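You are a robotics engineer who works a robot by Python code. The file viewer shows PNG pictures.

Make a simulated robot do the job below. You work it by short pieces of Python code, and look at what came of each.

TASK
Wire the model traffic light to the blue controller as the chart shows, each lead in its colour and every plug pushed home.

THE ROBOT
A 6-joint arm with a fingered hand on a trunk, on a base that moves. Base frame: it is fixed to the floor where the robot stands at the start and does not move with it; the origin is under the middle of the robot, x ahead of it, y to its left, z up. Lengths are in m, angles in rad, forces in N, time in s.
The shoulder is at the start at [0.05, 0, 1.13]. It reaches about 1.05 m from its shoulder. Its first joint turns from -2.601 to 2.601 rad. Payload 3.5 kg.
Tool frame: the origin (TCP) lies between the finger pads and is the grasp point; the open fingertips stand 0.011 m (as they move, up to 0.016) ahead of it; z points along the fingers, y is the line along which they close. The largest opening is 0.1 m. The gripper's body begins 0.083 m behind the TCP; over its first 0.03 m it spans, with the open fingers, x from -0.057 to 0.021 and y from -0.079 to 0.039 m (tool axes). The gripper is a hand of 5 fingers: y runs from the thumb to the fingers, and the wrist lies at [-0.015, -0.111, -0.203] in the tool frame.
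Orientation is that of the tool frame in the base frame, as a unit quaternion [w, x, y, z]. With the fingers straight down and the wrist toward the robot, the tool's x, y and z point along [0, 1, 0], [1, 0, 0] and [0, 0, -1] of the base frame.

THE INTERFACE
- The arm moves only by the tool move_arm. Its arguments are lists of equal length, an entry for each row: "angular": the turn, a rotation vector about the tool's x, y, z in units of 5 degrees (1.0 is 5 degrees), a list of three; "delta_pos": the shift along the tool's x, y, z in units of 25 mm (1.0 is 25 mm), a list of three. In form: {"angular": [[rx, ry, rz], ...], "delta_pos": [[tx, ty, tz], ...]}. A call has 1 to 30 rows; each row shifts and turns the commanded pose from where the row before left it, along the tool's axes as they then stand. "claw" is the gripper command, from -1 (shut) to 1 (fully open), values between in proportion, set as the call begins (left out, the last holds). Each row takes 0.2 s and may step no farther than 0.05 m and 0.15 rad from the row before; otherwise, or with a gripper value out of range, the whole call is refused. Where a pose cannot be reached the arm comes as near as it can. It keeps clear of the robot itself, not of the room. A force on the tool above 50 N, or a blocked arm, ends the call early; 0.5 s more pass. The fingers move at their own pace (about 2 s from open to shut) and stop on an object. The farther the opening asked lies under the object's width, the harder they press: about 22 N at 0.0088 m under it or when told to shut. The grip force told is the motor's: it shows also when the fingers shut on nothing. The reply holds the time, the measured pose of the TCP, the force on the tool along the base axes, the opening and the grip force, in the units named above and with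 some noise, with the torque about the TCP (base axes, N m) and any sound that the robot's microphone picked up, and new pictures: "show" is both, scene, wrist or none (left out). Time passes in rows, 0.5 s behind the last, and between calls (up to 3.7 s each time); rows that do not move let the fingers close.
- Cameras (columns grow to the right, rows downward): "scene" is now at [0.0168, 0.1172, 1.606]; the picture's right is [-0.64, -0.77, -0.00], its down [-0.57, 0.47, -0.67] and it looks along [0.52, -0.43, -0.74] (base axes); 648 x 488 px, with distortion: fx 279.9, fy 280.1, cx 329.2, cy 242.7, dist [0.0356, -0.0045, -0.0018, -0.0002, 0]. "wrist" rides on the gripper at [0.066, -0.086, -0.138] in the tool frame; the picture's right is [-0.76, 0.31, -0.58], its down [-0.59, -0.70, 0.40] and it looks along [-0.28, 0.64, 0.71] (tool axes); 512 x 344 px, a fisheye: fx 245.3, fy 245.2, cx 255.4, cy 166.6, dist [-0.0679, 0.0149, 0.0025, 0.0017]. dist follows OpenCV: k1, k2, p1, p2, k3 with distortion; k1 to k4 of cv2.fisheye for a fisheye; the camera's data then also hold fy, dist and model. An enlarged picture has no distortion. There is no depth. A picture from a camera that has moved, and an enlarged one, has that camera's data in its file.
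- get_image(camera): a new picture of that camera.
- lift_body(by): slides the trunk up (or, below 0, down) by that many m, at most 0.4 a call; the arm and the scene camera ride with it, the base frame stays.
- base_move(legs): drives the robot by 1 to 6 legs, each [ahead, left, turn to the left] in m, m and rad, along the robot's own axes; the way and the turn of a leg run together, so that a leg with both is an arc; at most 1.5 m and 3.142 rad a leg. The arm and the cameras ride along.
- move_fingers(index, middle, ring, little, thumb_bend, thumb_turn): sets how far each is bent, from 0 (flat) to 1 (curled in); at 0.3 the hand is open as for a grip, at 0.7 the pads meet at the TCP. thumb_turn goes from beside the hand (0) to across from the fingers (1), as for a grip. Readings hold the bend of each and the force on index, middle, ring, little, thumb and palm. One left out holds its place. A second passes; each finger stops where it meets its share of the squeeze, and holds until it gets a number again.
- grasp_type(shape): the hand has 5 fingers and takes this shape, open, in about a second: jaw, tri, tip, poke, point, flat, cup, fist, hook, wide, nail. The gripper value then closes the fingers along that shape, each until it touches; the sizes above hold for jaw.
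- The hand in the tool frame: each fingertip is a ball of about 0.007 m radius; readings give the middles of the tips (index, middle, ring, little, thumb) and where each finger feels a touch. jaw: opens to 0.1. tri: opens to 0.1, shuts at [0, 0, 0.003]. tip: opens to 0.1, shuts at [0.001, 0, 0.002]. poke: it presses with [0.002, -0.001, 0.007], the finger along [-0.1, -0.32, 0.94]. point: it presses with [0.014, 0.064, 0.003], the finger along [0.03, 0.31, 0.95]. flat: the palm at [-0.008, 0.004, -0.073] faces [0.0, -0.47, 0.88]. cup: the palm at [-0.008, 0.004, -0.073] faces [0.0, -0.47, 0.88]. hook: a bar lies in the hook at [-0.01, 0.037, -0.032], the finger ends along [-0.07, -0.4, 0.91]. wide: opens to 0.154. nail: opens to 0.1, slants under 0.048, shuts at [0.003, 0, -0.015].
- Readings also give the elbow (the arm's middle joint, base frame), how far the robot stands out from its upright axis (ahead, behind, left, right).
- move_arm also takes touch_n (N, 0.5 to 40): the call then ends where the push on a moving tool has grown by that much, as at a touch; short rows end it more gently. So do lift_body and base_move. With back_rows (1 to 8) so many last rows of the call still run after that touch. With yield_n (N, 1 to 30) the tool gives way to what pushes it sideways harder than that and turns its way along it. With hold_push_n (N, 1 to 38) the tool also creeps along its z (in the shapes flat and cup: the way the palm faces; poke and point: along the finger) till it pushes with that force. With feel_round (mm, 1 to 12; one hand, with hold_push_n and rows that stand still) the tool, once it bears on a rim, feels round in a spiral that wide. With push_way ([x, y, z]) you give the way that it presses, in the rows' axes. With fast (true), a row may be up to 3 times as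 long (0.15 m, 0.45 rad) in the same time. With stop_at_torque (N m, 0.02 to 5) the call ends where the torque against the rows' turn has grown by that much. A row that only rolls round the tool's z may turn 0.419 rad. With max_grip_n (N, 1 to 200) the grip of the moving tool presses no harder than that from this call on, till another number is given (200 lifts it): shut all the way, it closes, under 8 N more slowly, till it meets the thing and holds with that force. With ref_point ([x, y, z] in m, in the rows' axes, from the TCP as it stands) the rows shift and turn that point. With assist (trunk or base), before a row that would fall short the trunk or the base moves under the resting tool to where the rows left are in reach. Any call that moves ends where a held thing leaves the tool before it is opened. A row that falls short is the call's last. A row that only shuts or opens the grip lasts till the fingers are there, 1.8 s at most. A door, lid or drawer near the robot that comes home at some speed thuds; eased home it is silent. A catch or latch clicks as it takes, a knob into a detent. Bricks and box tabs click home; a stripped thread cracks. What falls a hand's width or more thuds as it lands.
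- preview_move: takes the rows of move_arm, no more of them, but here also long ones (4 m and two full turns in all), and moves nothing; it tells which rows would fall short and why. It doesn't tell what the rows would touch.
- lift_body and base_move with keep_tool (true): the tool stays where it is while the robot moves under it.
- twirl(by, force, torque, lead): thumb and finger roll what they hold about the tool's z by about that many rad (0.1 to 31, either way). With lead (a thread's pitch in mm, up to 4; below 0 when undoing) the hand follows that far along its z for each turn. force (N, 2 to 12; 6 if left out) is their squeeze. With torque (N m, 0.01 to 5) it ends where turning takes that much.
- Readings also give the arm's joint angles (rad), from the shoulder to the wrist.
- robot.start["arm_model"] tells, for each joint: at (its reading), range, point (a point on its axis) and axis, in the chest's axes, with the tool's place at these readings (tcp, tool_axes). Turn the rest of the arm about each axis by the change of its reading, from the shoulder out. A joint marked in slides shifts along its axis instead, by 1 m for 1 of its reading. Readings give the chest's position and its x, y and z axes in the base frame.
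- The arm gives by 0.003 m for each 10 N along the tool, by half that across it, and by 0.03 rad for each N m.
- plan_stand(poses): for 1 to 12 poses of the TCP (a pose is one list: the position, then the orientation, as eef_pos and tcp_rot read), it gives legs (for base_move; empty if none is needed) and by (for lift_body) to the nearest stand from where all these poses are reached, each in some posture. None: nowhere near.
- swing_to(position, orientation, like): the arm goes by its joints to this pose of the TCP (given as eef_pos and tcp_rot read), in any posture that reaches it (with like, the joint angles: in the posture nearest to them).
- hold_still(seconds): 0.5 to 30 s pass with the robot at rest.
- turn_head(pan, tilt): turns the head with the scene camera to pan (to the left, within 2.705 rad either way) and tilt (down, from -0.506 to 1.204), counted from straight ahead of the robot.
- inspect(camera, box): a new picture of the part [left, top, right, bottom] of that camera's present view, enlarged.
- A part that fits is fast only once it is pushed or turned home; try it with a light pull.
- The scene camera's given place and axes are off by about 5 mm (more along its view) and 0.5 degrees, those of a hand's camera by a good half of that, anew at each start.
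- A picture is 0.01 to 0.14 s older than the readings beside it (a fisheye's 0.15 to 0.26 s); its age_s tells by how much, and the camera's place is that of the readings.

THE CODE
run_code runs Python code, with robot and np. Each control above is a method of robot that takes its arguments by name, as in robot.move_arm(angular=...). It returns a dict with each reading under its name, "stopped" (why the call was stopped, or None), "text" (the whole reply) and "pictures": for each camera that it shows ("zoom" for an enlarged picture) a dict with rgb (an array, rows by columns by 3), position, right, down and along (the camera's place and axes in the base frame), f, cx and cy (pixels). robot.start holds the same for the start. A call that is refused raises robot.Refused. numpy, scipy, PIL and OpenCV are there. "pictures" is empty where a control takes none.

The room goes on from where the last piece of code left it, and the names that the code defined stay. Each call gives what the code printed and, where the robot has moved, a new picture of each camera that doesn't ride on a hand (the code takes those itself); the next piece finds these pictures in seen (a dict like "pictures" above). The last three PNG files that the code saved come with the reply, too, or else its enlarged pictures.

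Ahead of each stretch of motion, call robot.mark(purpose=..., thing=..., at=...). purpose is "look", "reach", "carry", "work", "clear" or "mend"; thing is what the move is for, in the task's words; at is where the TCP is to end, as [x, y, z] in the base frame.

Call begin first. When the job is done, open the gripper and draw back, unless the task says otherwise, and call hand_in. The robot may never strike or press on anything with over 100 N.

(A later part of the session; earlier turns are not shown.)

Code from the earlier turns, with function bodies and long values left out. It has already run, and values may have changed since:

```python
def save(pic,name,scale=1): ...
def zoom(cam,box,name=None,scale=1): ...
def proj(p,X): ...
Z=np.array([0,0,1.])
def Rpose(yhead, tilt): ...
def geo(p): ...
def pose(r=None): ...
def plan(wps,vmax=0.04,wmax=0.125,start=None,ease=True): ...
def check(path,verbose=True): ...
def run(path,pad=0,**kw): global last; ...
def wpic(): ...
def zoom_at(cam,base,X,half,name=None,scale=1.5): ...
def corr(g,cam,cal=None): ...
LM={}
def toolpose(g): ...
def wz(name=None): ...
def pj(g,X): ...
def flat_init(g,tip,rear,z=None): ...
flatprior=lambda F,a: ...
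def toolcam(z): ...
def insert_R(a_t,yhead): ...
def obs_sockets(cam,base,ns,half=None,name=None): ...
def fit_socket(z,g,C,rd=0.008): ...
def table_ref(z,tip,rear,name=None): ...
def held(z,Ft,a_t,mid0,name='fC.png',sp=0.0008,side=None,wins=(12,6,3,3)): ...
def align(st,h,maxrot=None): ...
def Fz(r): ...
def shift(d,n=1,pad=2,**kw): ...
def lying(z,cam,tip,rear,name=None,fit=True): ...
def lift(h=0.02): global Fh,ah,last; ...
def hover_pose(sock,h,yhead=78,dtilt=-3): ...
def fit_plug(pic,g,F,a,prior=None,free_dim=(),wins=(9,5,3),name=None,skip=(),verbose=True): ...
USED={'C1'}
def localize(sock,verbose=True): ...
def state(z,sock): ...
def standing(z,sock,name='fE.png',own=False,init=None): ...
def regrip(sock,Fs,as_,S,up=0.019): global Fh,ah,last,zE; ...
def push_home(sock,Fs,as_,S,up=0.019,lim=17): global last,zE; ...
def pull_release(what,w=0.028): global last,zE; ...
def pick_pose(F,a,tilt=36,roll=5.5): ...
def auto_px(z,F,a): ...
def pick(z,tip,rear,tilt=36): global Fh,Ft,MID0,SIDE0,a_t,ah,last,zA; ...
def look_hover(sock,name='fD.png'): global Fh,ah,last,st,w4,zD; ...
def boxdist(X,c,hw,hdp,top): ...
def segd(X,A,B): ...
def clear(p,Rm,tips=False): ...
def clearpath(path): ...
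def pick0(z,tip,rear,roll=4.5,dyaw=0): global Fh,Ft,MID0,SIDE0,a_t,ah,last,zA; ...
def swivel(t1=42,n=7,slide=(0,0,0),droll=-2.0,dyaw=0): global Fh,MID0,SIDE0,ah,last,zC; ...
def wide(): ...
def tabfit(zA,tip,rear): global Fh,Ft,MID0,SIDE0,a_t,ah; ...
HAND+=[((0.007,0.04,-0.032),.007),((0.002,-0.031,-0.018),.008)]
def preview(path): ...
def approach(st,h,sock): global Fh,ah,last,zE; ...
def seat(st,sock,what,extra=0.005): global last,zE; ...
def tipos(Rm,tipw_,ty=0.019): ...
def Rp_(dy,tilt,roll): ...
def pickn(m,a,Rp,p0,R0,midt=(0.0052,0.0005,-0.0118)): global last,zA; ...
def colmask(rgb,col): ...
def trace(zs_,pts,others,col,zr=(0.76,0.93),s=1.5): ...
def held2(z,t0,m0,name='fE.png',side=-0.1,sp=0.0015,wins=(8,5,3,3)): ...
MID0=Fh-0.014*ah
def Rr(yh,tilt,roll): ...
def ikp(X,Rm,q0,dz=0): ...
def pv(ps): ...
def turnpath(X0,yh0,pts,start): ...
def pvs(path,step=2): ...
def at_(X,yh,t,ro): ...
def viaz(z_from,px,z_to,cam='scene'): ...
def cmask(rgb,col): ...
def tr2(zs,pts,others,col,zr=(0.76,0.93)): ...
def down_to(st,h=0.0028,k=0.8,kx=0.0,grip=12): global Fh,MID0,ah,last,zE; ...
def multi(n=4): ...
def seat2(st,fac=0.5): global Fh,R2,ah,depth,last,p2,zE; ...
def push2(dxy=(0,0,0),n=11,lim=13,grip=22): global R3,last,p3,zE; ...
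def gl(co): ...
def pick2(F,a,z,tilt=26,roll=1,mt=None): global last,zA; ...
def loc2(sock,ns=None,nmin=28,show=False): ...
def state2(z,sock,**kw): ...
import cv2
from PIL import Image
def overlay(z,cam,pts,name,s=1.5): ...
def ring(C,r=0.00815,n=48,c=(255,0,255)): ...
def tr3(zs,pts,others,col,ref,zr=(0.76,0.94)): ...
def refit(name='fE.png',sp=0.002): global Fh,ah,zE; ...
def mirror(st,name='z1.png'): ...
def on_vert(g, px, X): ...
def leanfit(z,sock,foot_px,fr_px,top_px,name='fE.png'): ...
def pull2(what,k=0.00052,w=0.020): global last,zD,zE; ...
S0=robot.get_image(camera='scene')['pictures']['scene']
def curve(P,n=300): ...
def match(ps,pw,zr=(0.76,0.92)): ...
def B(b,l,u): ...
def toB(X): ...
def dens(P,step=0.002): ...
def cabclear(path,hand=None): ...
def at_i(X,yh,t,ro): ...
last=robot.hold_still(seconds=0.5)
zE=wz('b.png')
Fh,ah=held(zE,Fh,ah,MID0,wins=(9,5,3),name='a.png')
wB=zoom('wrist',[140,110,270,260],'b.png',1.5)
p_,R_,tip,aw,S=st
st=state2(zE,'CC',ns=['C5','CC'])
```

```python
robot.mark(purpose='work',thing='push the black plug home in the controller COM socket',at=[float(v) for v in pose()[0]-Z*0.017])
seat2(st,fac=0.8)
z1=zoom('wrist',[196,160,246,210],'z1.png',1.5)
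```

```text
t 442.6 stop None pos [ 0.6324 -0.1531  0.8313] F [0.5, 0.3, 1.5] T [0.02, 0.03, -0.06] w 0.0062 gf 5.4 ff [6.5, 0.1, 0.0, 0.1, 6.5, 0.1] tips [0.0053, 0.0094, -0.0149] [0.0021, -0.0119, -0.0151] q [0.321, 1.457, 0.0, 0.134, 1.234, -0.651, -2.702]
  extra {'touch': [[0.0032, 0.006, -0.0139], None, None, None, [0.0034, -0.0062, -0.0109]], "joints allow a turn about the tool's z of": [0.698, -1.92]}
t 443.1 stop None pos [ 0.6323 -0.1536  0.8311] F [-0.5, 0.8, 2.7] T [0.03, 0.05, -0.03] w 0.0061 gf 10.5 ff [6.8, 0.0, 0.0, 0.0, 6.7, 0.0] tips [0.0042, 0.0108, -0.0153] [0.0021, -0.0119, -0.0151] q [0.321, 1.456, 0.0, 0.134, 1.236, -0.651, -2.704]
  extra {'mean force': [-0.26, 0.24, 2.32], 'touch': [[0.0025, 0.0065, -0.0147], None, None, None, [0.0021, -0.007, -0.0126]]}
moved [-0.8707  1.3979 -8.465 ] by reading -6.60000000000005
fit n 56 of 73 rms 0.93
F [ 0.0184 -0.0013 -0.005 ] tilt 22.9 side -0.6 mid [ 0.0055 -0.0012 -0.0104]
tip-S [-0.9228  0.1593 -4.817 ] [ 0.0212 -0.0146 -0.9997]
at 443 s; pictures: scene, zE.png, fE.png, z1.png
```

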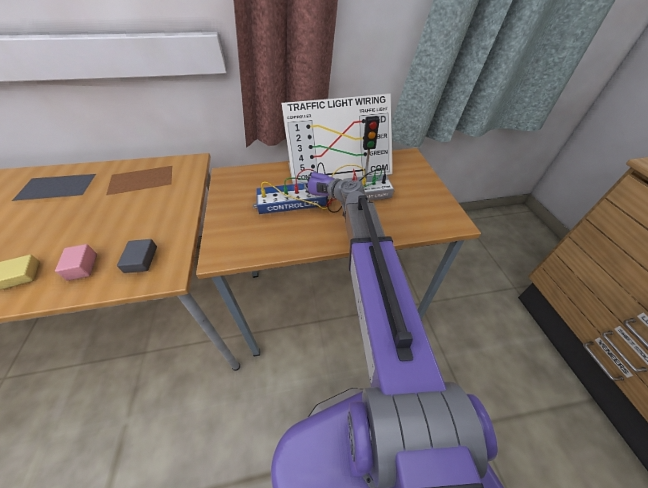

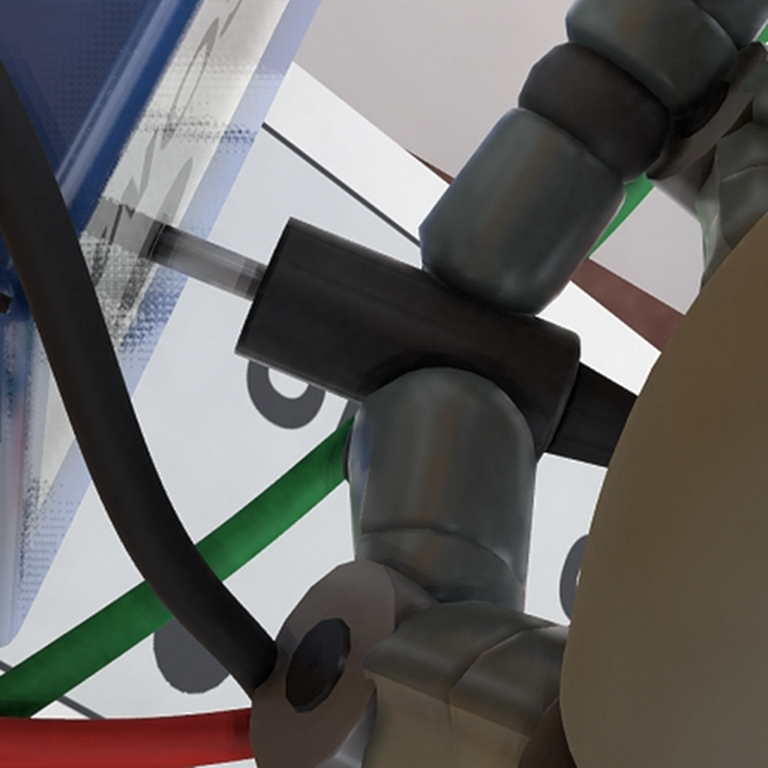

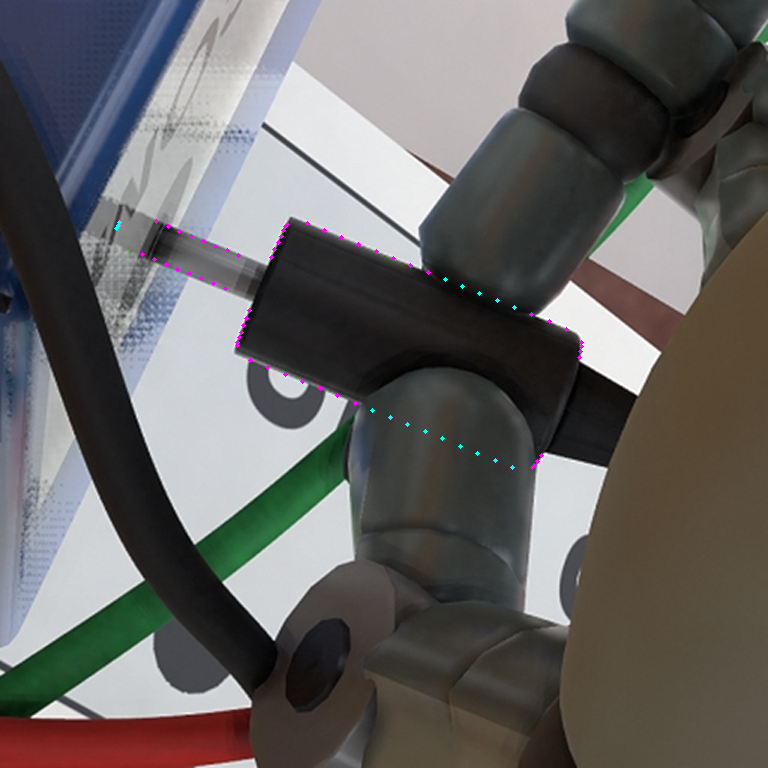

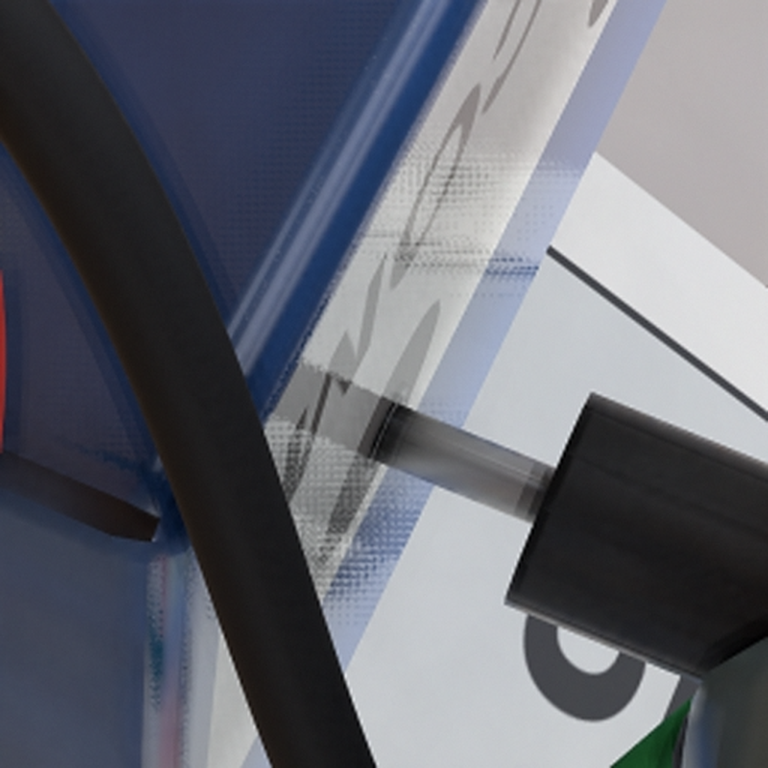

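```python
for i in range(3):
    z=wz(None); pa_,Ra_=toolpose(z); print(pa_,np.degrees((Ra_@ah)[:2]).round(1))
print(pose()[0],np.degrees((pose()[1]@ah)[:2]).round(1))
F_,a_=leanfit(zE,'CC',(155,243),(262,285),(560,400),name='a.png')
```

```text
[ 0.6302 -0.1536  0.8305] [ 1.2 -0.8]
[ 0.6302 -0.1536  0.8305] [ 1.2 -0.8]
[ 0.6302 -0.1536  0.8305] [ 1.2 -0.8]
[ 0.6323 -0.1536  0.8311] [ 1.2 -0.7]
fit n 56 of 73 rms 0.9
gap mm 10.3 top leans deg (x,y) [-1.8  0.7] picked [-0.4  2.2] view [0.98 0.19 0.  ]
at 443 s; pictures: a.png
```

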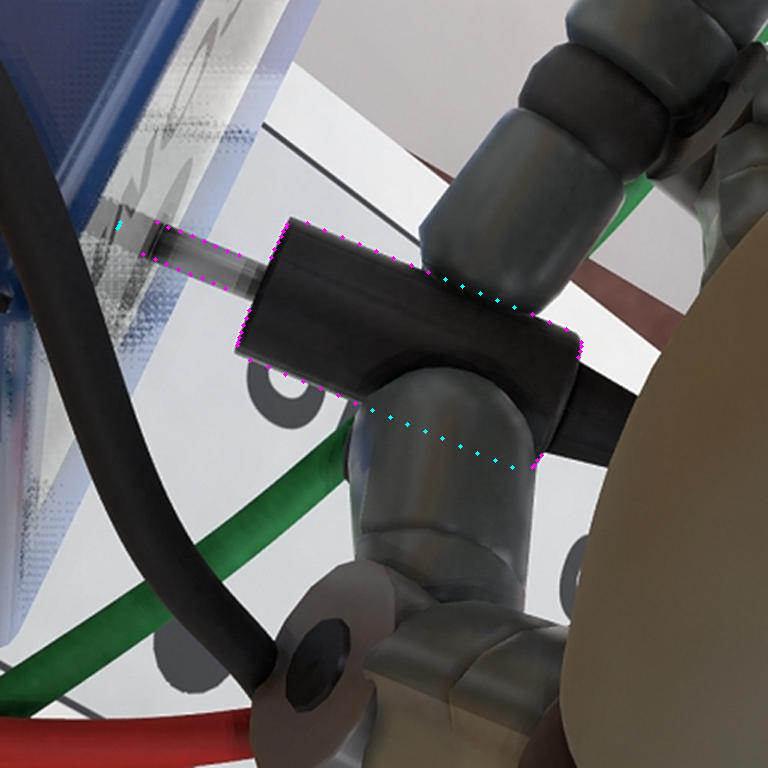

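```python
push2(dxy=(0.0009,-0.0004,0),n=13,lim=14,grip=21)
print(last['text'][:300])
z1=zoom('wrist',[205,168,255,218],'z1.png',1.5)
```

```text
t 446.2 stop None pos [ 0.6296 -0.1533  0.8194] F [-0.7, 0.4, 15.8] T [0.15, 0.17, -0.02] w 0.0032 gf 21.1 ff [21.6, 0.0, 0.1, 0.0, 19.8, 0.0] tips [0.0036, 0.008, -0.0154] [-0.0013, -0.0098, -0.0154] q [0.321, 1.435, 0.0, 0.136, 1.264, -0.644, -2.733]
  extra {'touch': [[0.0017, 0.0044, -0.0115], None, None, None, [-0.0011, -0.0061, -0.011]], "joints allow a turn about the tool's z of": [0.524, -2.094], 'heard': 'snap'}
t 446.7 stop None pos [ 0.6294 -0.1532  0.8192] F [-1.2, 0.1, 15.2] T [0.14, 0.15, 0.01] w 0.0032 gf 20.9 ff [21.9, 0.0, 0.1, 0.1, 20.2, 0.0] tips [0.0036, 0.008, -0.0154] [-0.0013, -0.0098, -0.0154] q [0.321, 1.433, 0.0, 0.136, 1.264, -0.644, -2.733]
  extra {'mean force': [-1.16, 0.73, 15.83], 'touch': [[0.0018, 0.0049, -0.0123], None, None, None, [-0.0009, -0.0056, -0.0107]]}
moved [  0.3475  -0.1538 -13.4872]
t: 446.7
eef_pos: [0.6294, -0.1532, 0.8192]
tcp_rot: [0.553, 0.153, 0.813, -0.097]
wrist_force: [-1.2, 0.1, 15.2]
mean force: [-1.16, 0.73, 15.83]
ft_torque: [0.14, 0.15, 0.01]
gripper_width: 0.0032
gripper_force: 20.9
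shape: nail
bend: [0.77, 1.0, 1.0, 1.0, 0.47, 1.0]
finger forces: [21.9, 0.0, 0.1
at 447 s; pictures: scene, zE.png, z1.png
```

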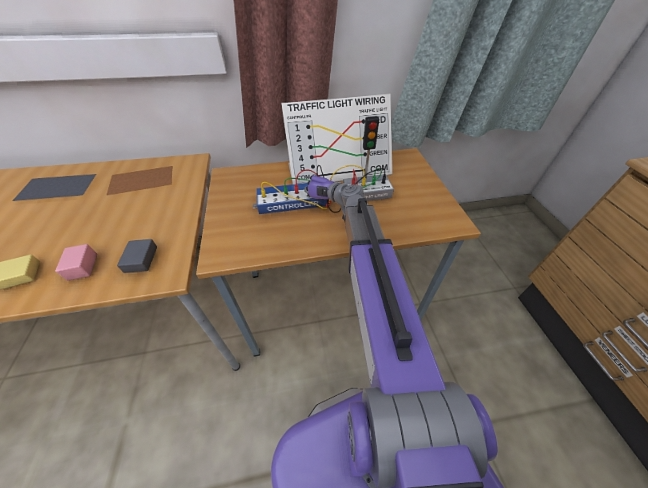

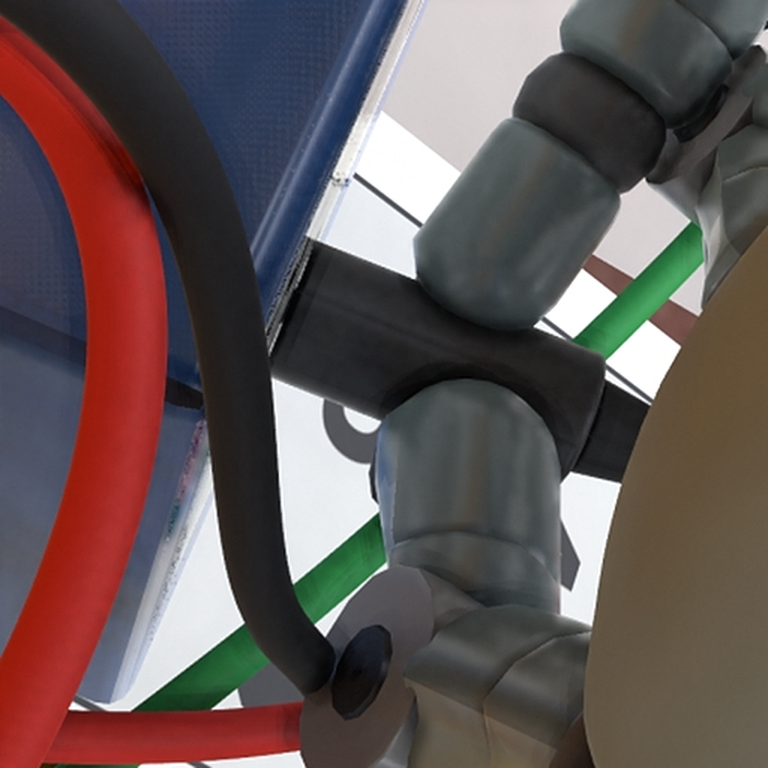

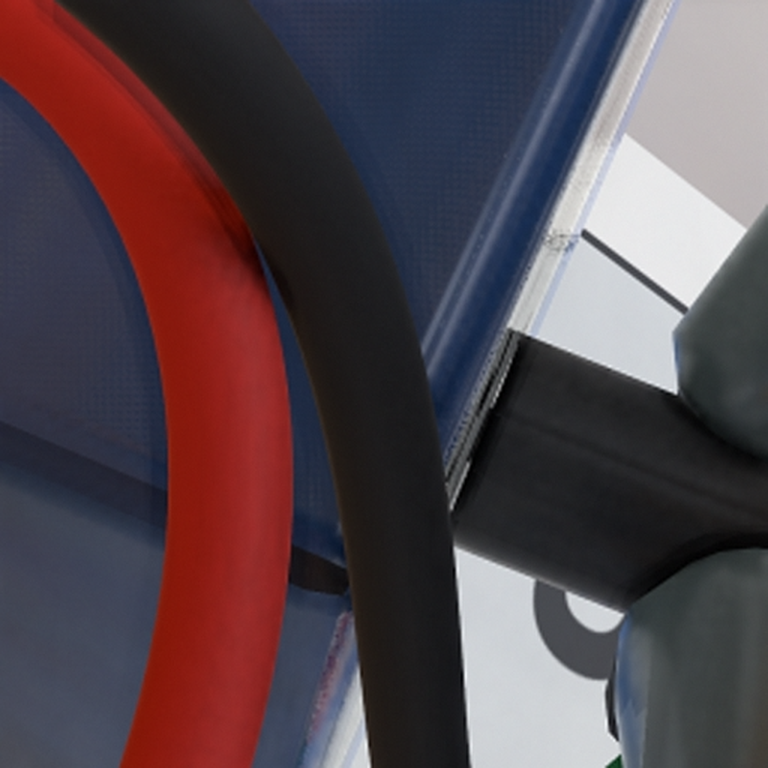

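```python
pull2('black plug in the controller COM socket',w=0.020)
USED.add('CC')
z1=zoom('wrist',[195,160,245,210],'z1.png',1.5)
```

```text
t 448.0 stop None pos [ 0.6319 -0.1535  0.8204] F [-3.1, 0.0, -1.0] T [0.0, -0.04, 0.01] w 0.0026 gf 20.5 ff [23.5, 0.0, 0.0, 0.0, 21.2, 0.1] tips [0.005, 0.0081, -0.0163] [0.0024, -0.0106, -0.0134] q [0.321, 1.44, 0.0, 0.136, 1.253, -0.648, -2.726]
  extra {'mean force': [-2.91, 0.54, -2.72], 'touch': [[0.0029, 0.0048, -0.0119], None, None, None, [0.002, -0.0066, -0.0109]], "joints allow a turn about the tool's z of": [0.698, -1.92]}
t 449.2 stop None pos [ 0.6331 -0.1524  0.8217] F [-0.7, 1.1, 0.0] T [0.01, -0.02, 0.01] w 0.0214 gf 0.0 ff [0.1, 0.0, 0.0, 0.0, 0.1, 0.0] tips [0.0026, 0.0176, -0.0141] [0.0028, -0.0178, -0.0146] q [0.321, 1.442, 0.0, 0.136, 1.253, -0.646, -2.726]
  extra {'mean force': [-1.29, -0.16, -0.63], "joints allow a turn about the tool's z of": [0.698, -1.92]}
at 449 s; pictures: scene, zD.png, zE.png, z1.png
```

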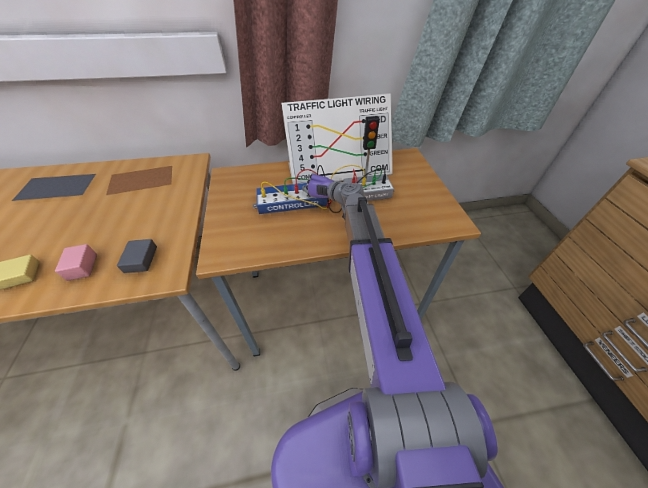

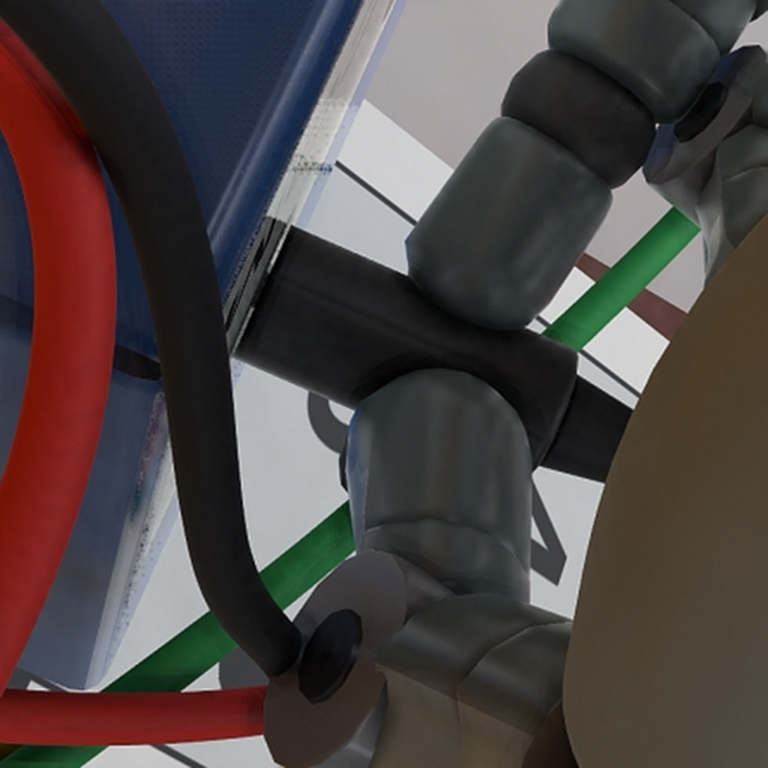

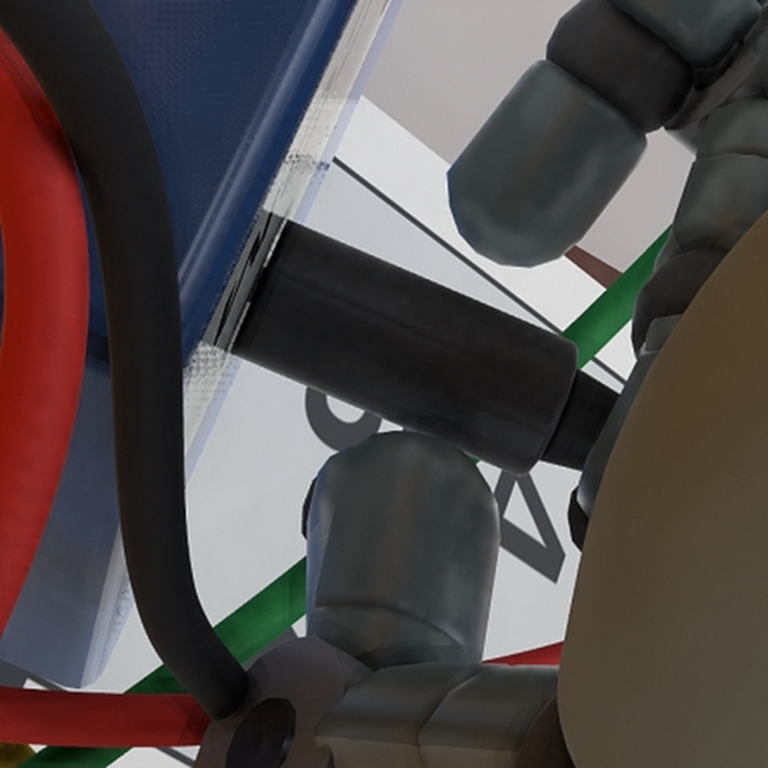

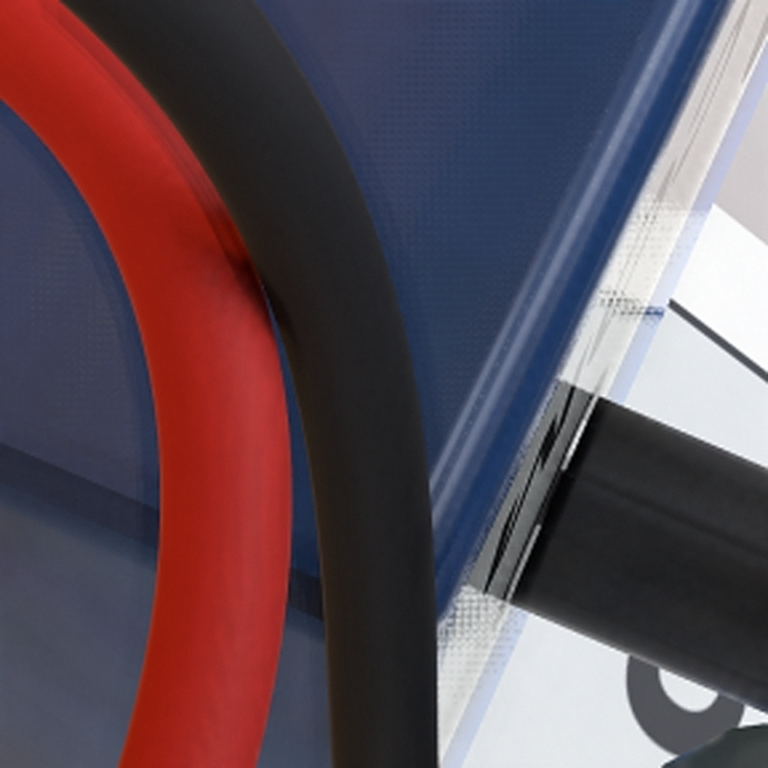

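```python
p0,R0=pose()
wa=[(p0-0.018*R0[:,2]+Z*0.004,R0),(p0-0.07*R0[:,2]+Z*0.02,Rpose(69,-65))]
path=plan(wa,vmax=0.025);print(check(path)[0]);clearpath(path)
pe,Re=np.array([0.475,-0.20,0.915]),Rpose(72,-62)
p2_=plan([(pe,Re)],vmax=0.03,start=wa[-1]); print(check(p2_)[0]); clearpath(p2_)
robot.mark(purpose='clear',thing='black plug in the controller COM socket',at=[float(v) for v in pe])
r=run(path,touch_n=3.5)
W0=wpic();save(W0,'c.png',2)
wB=zoom_at('wrist',W0,LM['CC']+[0,0,0.02],60,'b.png',1.5)
zA=zoom('scene',[250,150,410,270],'a.png',1.5)
```

```text
rows 5 min [ 0.31  1.44  0.    0.07  1.07 -0.7  -2.73] max [ 0.32  1.53  0.    0.14  1.26 -0.65 -2.5 ] maxstep [0.   0.03 0.   0.02 0.06 0.02 0.08]
True
clear {'Cbox': (0.0114, 0, 0), 'CC': (0.0009, 10, 0), 'C4': (0.0149, 2, 0)}
rows 6 min [ 0.31  1.53  0.    0.03  1.06 -1.01 -2.5 ] max [ 0.53  1.64  0.    0.07  1.07 -0.7  -2.48] maxstep [0.05 0.03 0.   0.01 0.   0.07 0.  ]
True
clear {}
t 453.0 stop None pos [ 0.5714 -0.131   0.8677] F [0.3, -0.1, 0.8] T [-0.02, 0.03, 0.02] w 0.0207 gf 0.0 ff [0.0, 0.1, 0.0, 0.0, 0.0, 0.0] tips [0.0026, 0.0176, -0.0141] [0.0028, -0.0178, -0.0146] q [0.316, 1.529, 0.0, 0.072, 1.08, -0.696, -2.501]
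  extra {"joints allow a turn about the tool's z of": [0.873, -1.92]}
at 453 s; pictures: scene, c.png, b.png, a.png
```

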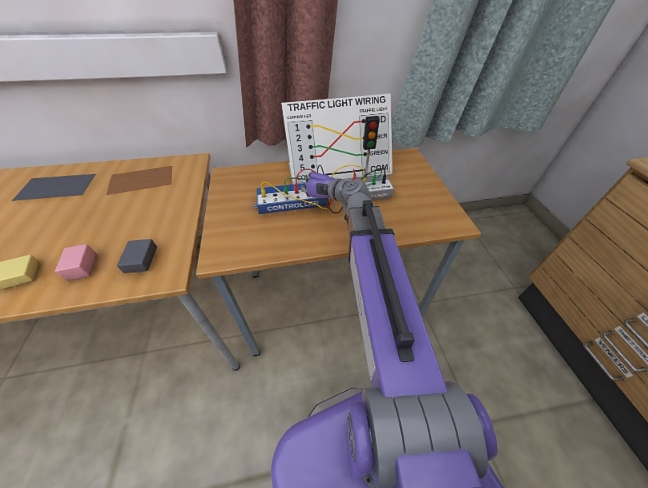

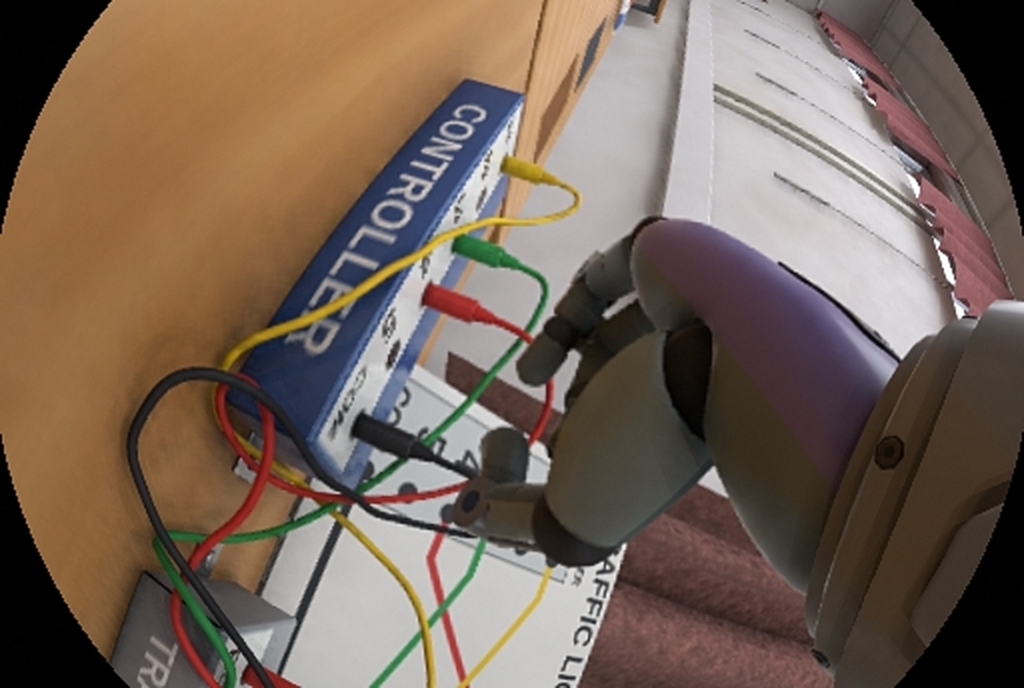

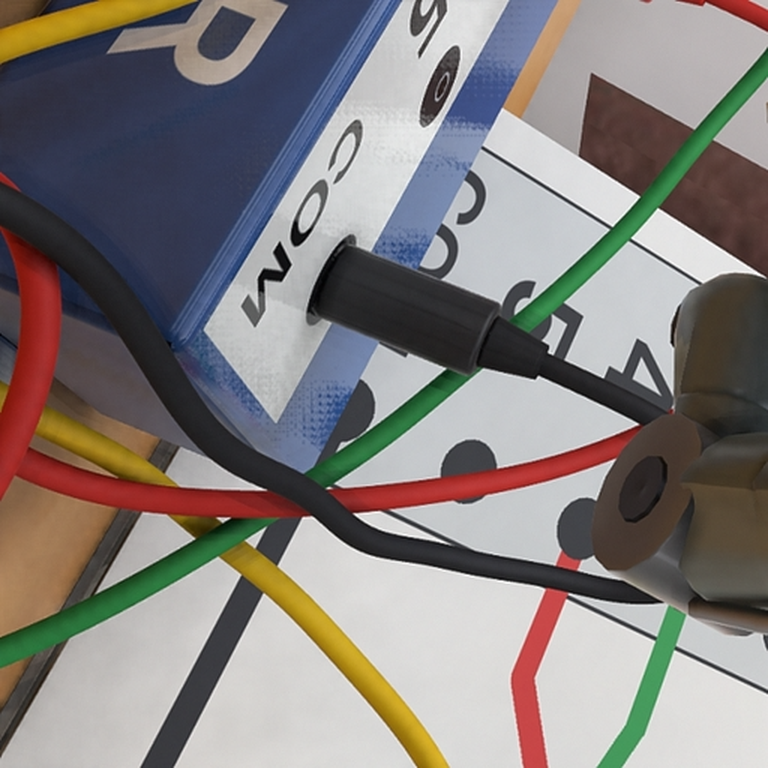

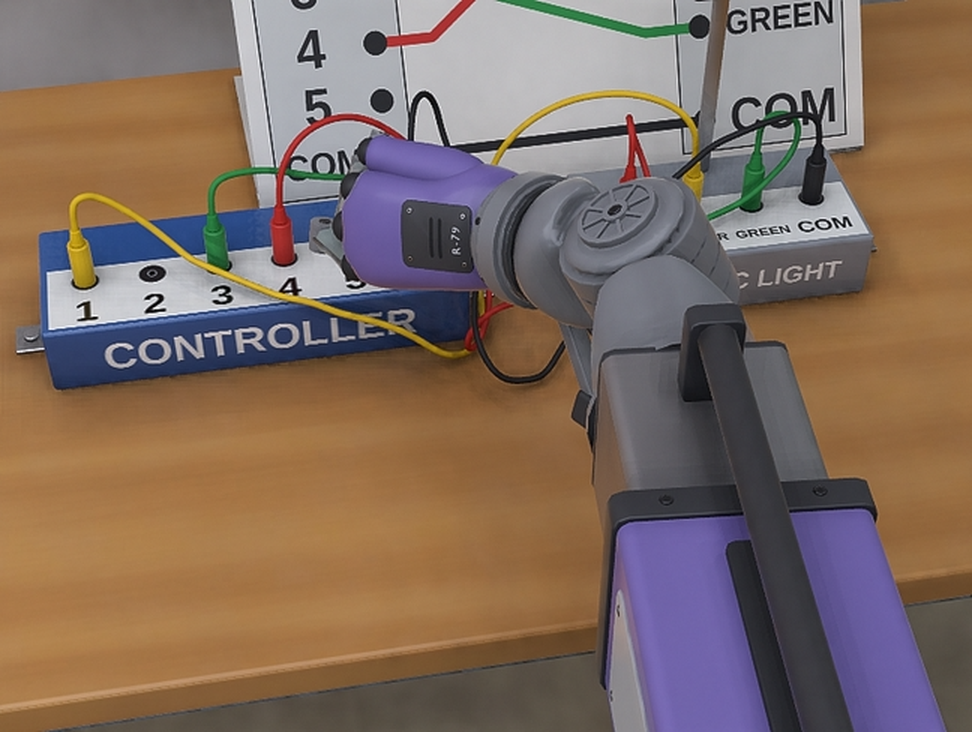

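```python
def strip(base,ns,half,name,cam='wrist'):
    ims=[]
    for n in ns:
        z=zoom_at(cam,base,LM[n]+[0,0,0.006],half(n) if callable(half) else half,None)
        im=cv2.resize(z['rgb'],(512,512) if cam=='wrist' else (648,488)); im=im.copy(); cv2.putText(im,n,(8,30),0,1,(255,0,255),2); ims.append(im)
    Image.fromarray(np.vstack([np.hstack(ims[:2]),np.hstack(ims[2:])])).save(name)
strip(W0,['C1','C3','C4','CC'],lambda n:{'C1':15,'C3':18,'C4':20,'CC':24}[n],'a.png')
pe,Re=np.array([0.42,-0.27,0.875]),Rpose(70,-62)
p0,R0=pose()
path=plan([(np.array([0.50,-0.16,0.885]),Rpose(69,-63)),(pe,Re)],vmax=0.025); ok,Q=check(path); clearpath(path); cabclear(path); pvs(path,1)
gs0=corr(geo(S0),'scene')
print(np.round([proj(gs0,pe+Re@np.array(c))[0] for c,_ in HAND[::3]]).tolist(), proj(gs0,LM['TC'])[0],proj(gs0,LM['CC'])[0])
```

```text
rows 11 min [ 0.32  1.53  0.    0.    1.05 -1.09 -2.63] max [ 0.7   1.57  0.    0.07  1.14 -0.7  -2.47] maxstep [0.05 0.01 0.   0.02 0.02 0.05 0.03]
clear {}
cables {'redleg': (0.0685, 5, 0), 'redloop': (0.0594, 14, 0), 'green': (0.0733, 0, 0), 'black': (0.0704, 14, 0), 'yellow': (0.0601, 0, 0)}
would fall short: row 7 (row 7: joint 3 at its end (1 is at the shoulder); short by 0.023 m and 0.0 rad; another posture of the arm reaches the last pose; with assist the robot looks for a place from which the rows are in reach)

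[[369.0, 202.0], [369.0, 209.0], [369.0, 188.0], [371.0, 189.0], [377.0, 190.0], [396.0, 203.0], [401.0, 202.0], [363.0, 204.0]] [383.3103 182.3753] [317.975  190.0713]
at 453 s; pictures: scene, a.png
```

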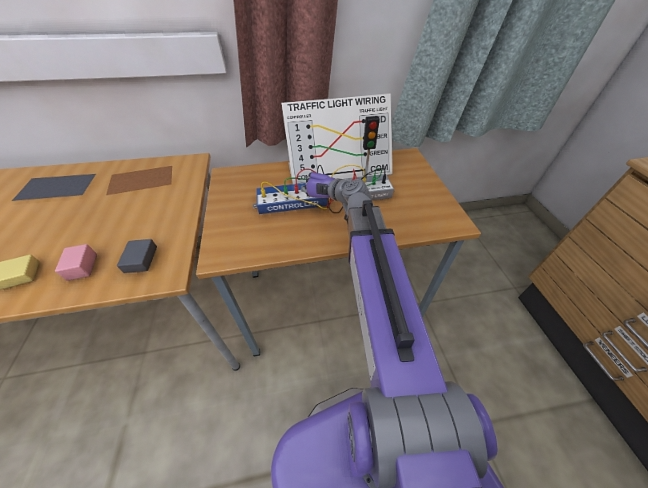

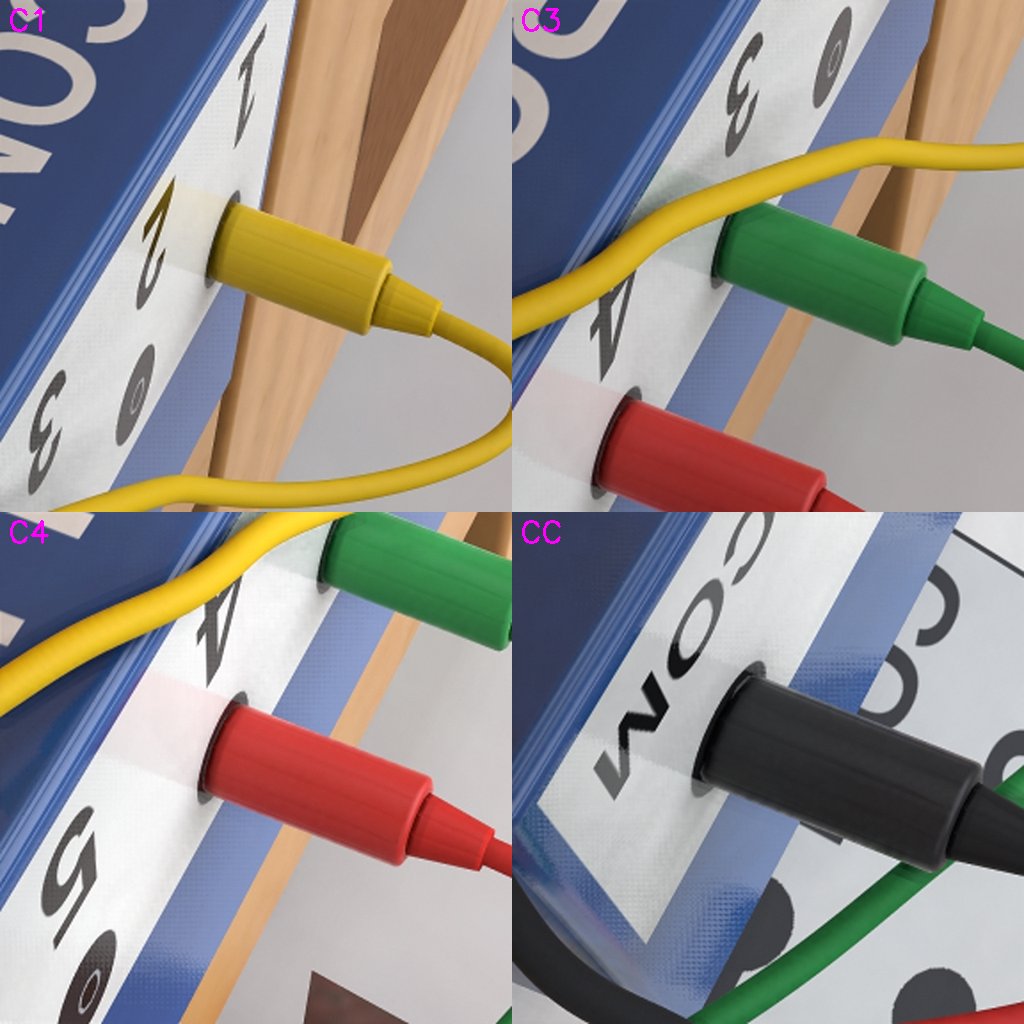

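```python
for pe,Re in [(np.array([0.46,-0.2,0.90]),Rpose(70,-50)),(np.array([0.44,-0.22,0.88]),Rpose(70,-42)),(np.array([0.47,-0.19,0.92]),Rpose(70,-55)),(np.array([0.42,-0.2,0.87]),Rpose(70,-35))]:
    path=plan([(np.array([0.525,-0.145,0.885]),Rpose(69,-59)),(pe,Re)],vmax=0.025); ok,Q=check(path); pvs(path,1); print(ok)
    print(np.round([proj(gs0,pe+Re@np.array(c))[0] for c,_ in HAND[::3]]).tolist())
```

```text
rows 8 min [ 0.32  1.53  0.    0.03  0.9  -1.11 -2.5 ] max [ 0.52  1.67  0.    0.07  1.09 -0.7  -2.23] maxstep [0.04 0.03 0.   0.01 0.06 0.07 0.07]
every row is in reach

True
[[344.0, 193.0], [343.0, 195.0], [343.0, 176.0], [343.0, 174.0], [351.0, 178.0], [370.0, 191.0], [373.0, 183.0], [338.0, 194.0]]
rows 9 min [ 0.32  1.53  0.    0.04  0.84 -1.23 -2.5 ] max [ 0.57  1.67  0.    0.07  1.09 -0.7  -2.15] maxstep [0.04 0.03 0.   0.01 0.06 0.08 0.08]
every row is in reach

True
[[352.0, 199.0], [351.0, 199.0], [351.0, 182.0], [352.0, 178.0], [359.0, 184.0], [378.0, 196.0], [381.0, 185.0], [346.0, 199.0]]
rows 7 min [ 0.32  1.53  0.    0.03  0.93 -1.05 -2.5 ] max [ 0.5   1.69  0.    0.07  1.09 -0.7  -2.28] maxstep [0.04 0.03 0.   0.01 0.06 0.07 0.08]
every row is in reach

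True
[[340.0, 187.0], [338.0, 190.0], [339.0, 171.0], [339.0, 169.0], [347.0, 173.0], [366.0, 186.0], [369.0, 180.0], [334.0, 188.0]]
rows 9 min [ 0.32  1.53  0.    0.04  0.78 -1.31 -2.5 ] max [ 0.55  1.68  0.    0.07  1.09 -0.7  -2.04] maxstep [0.04 0.03 0.   0.01 0.06 0.1  0.08]
every row is in reach

True
[[349.0, 206.0], [348.0, 204.0], [347.0, 189.0], [348.0, 184.0], [356.0, 191.0], [375.0, 202.0], [378.0, 189.0], [343.0, 206.0]]
at 453 s; pictures: scene
```

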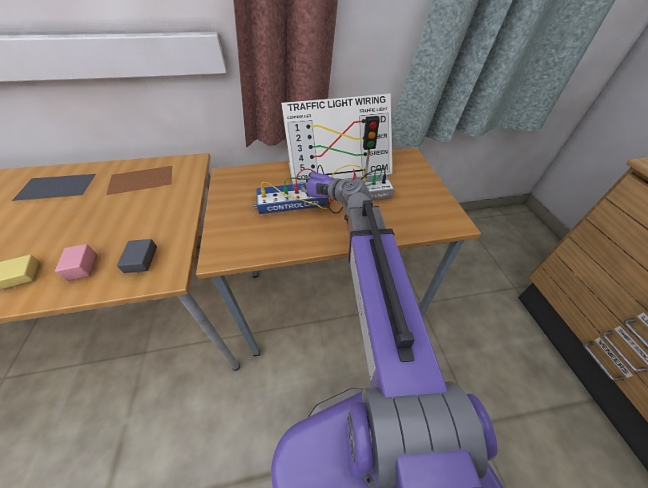

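```python
pe,Re=np.array([0.435,-0.23,0.885]),Rpose(66,-47)
path=plan([(np.array([0.525,-0.145,0.885]),Rpose(68,-59)),(pe,Re)],vmax=0.025); ok,Q=check(path); pvs(path,1)
if ok:
    robot.mark(purpose='clear',thing='wired traffic light and controller',at=[float(v) for v in pe])
    r=run(path,claw=1)
    W0=wpic();save(W0,'c.png',2)
    gw0=corr(geo(W0),'wrist'); print([proj(gw0,LM[n])[0].round() for n in ('TR','TA','TG','TC')])
    strip(W0,['TR','TA','TG','TC'],14,'b.png')
    zA=zoom('scene',[235,85,425,227],'a.png',2)
```

```text
rows 9 min [ 0.32  1.53  0.    0.02  0.87 -1.13 -2.5 ] max [ 0.58  1.66  0.    0.07  1.09 -0.7  -2.19] maxstep [0.04 0.03 0.   0.01 0.07 0.06 0.09]
every row is in reach

t 455.7 stop None pos [ 0.4348 -0.2315  0.8842] F [0.2, 0.0, -0.8] T [0.0, -0.01, 0.0] w 0.0995 gf 0.0 ff [0.0, 0.0, 0.1, 0.0, 0.1, 0.0] tips [0.0011, 0.0566, -0.0005] [-0.0003, -0.0593, 0.0029] q [0.578, 1.663, 0.0, 0.026, 0.857, -1.126, -2.183]
  extra {"joints allow a turn about the tool's z of": [0.175, -1.396]}
[array([216., 254.]), array([207., 280.]), array([199., 305.]), array([191., 329.])]
at 456 s; pictures: scene, c.png, b.png, a.png
```

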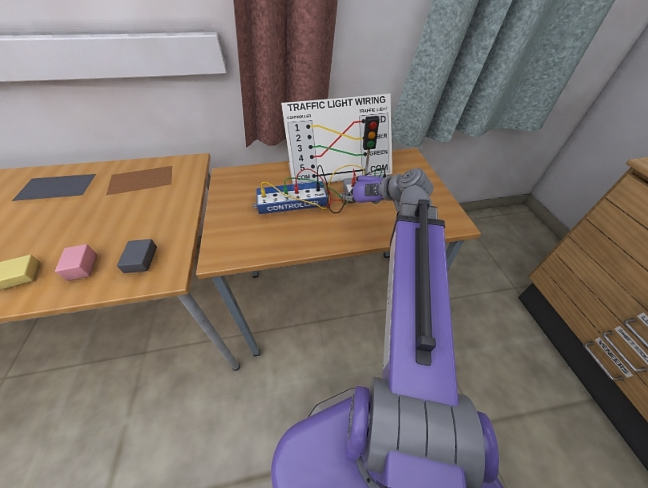

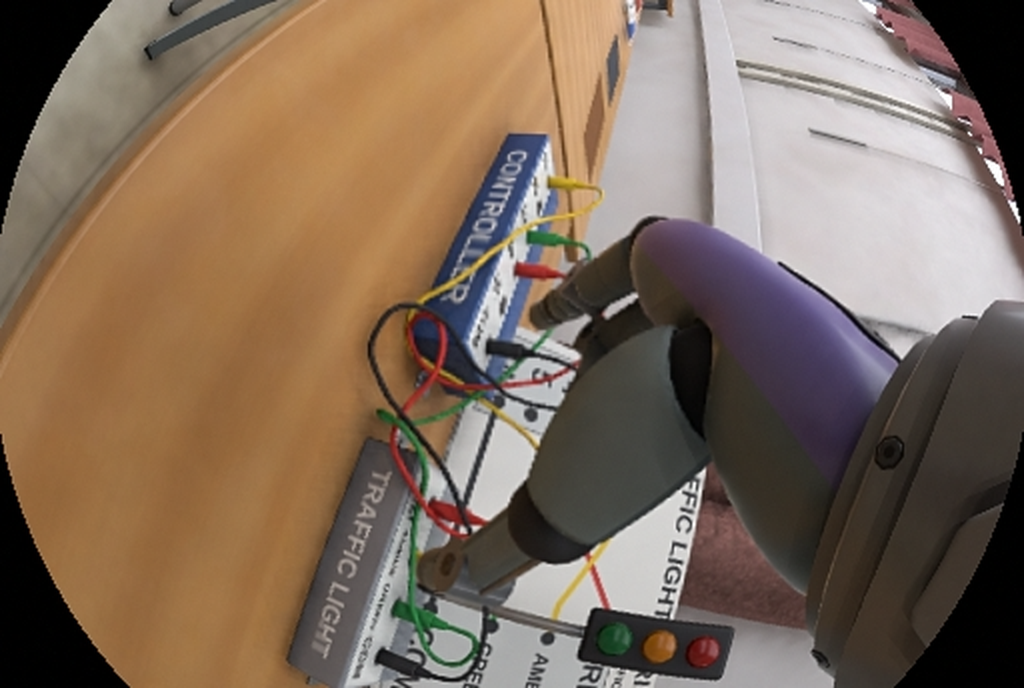

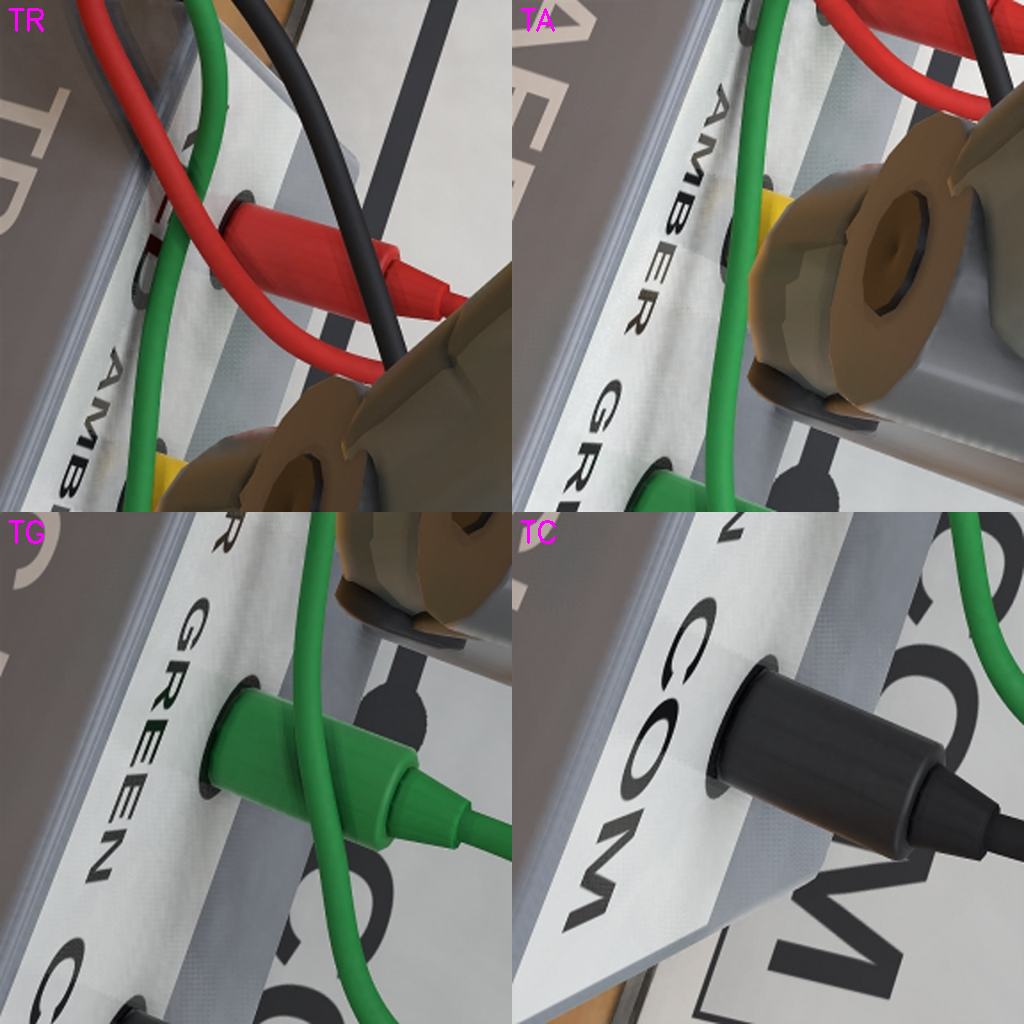

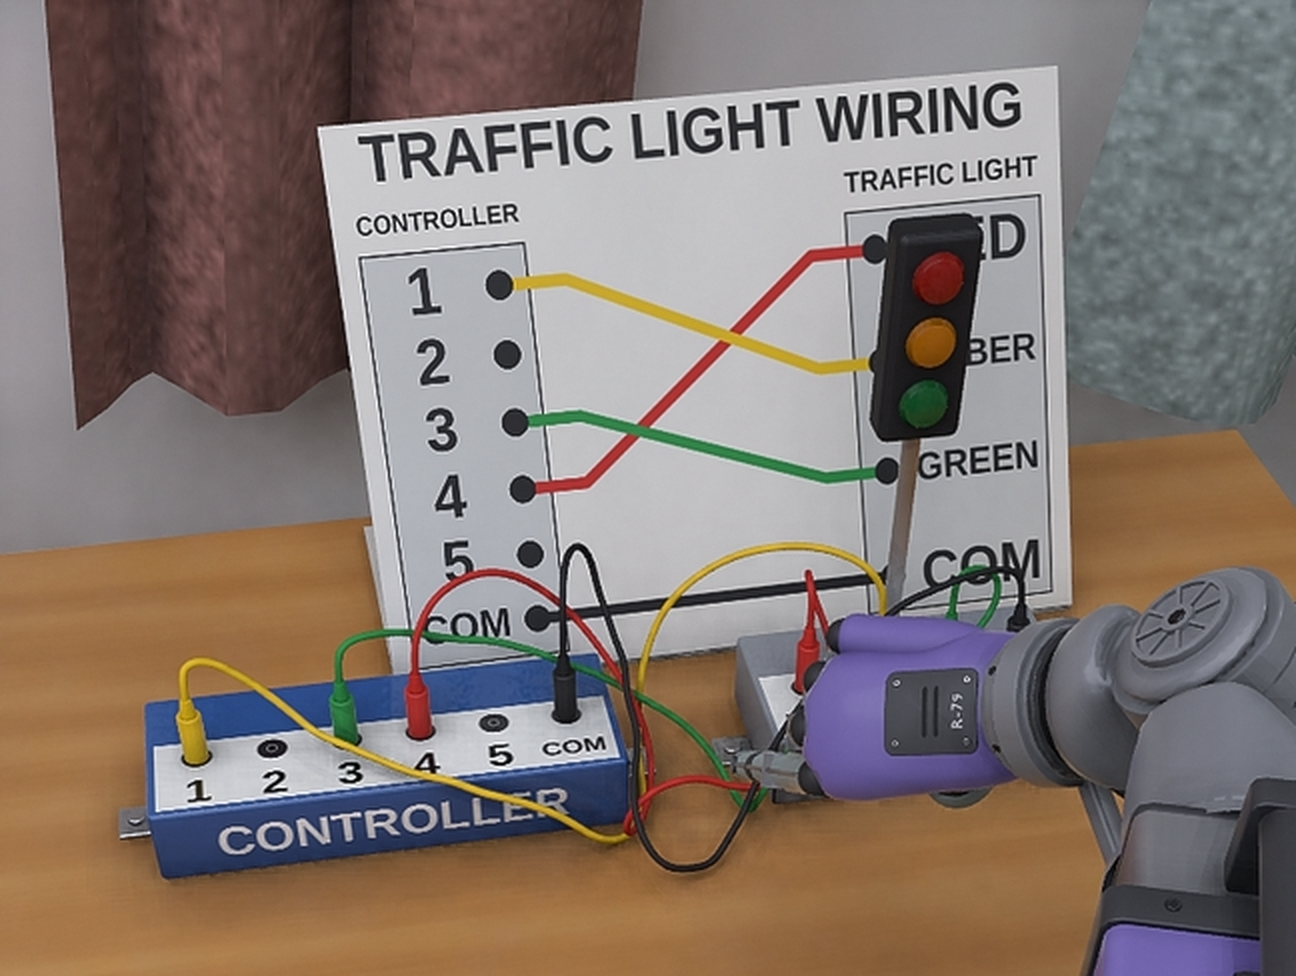

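Request:
hand_in()

```text
Handed in.
```

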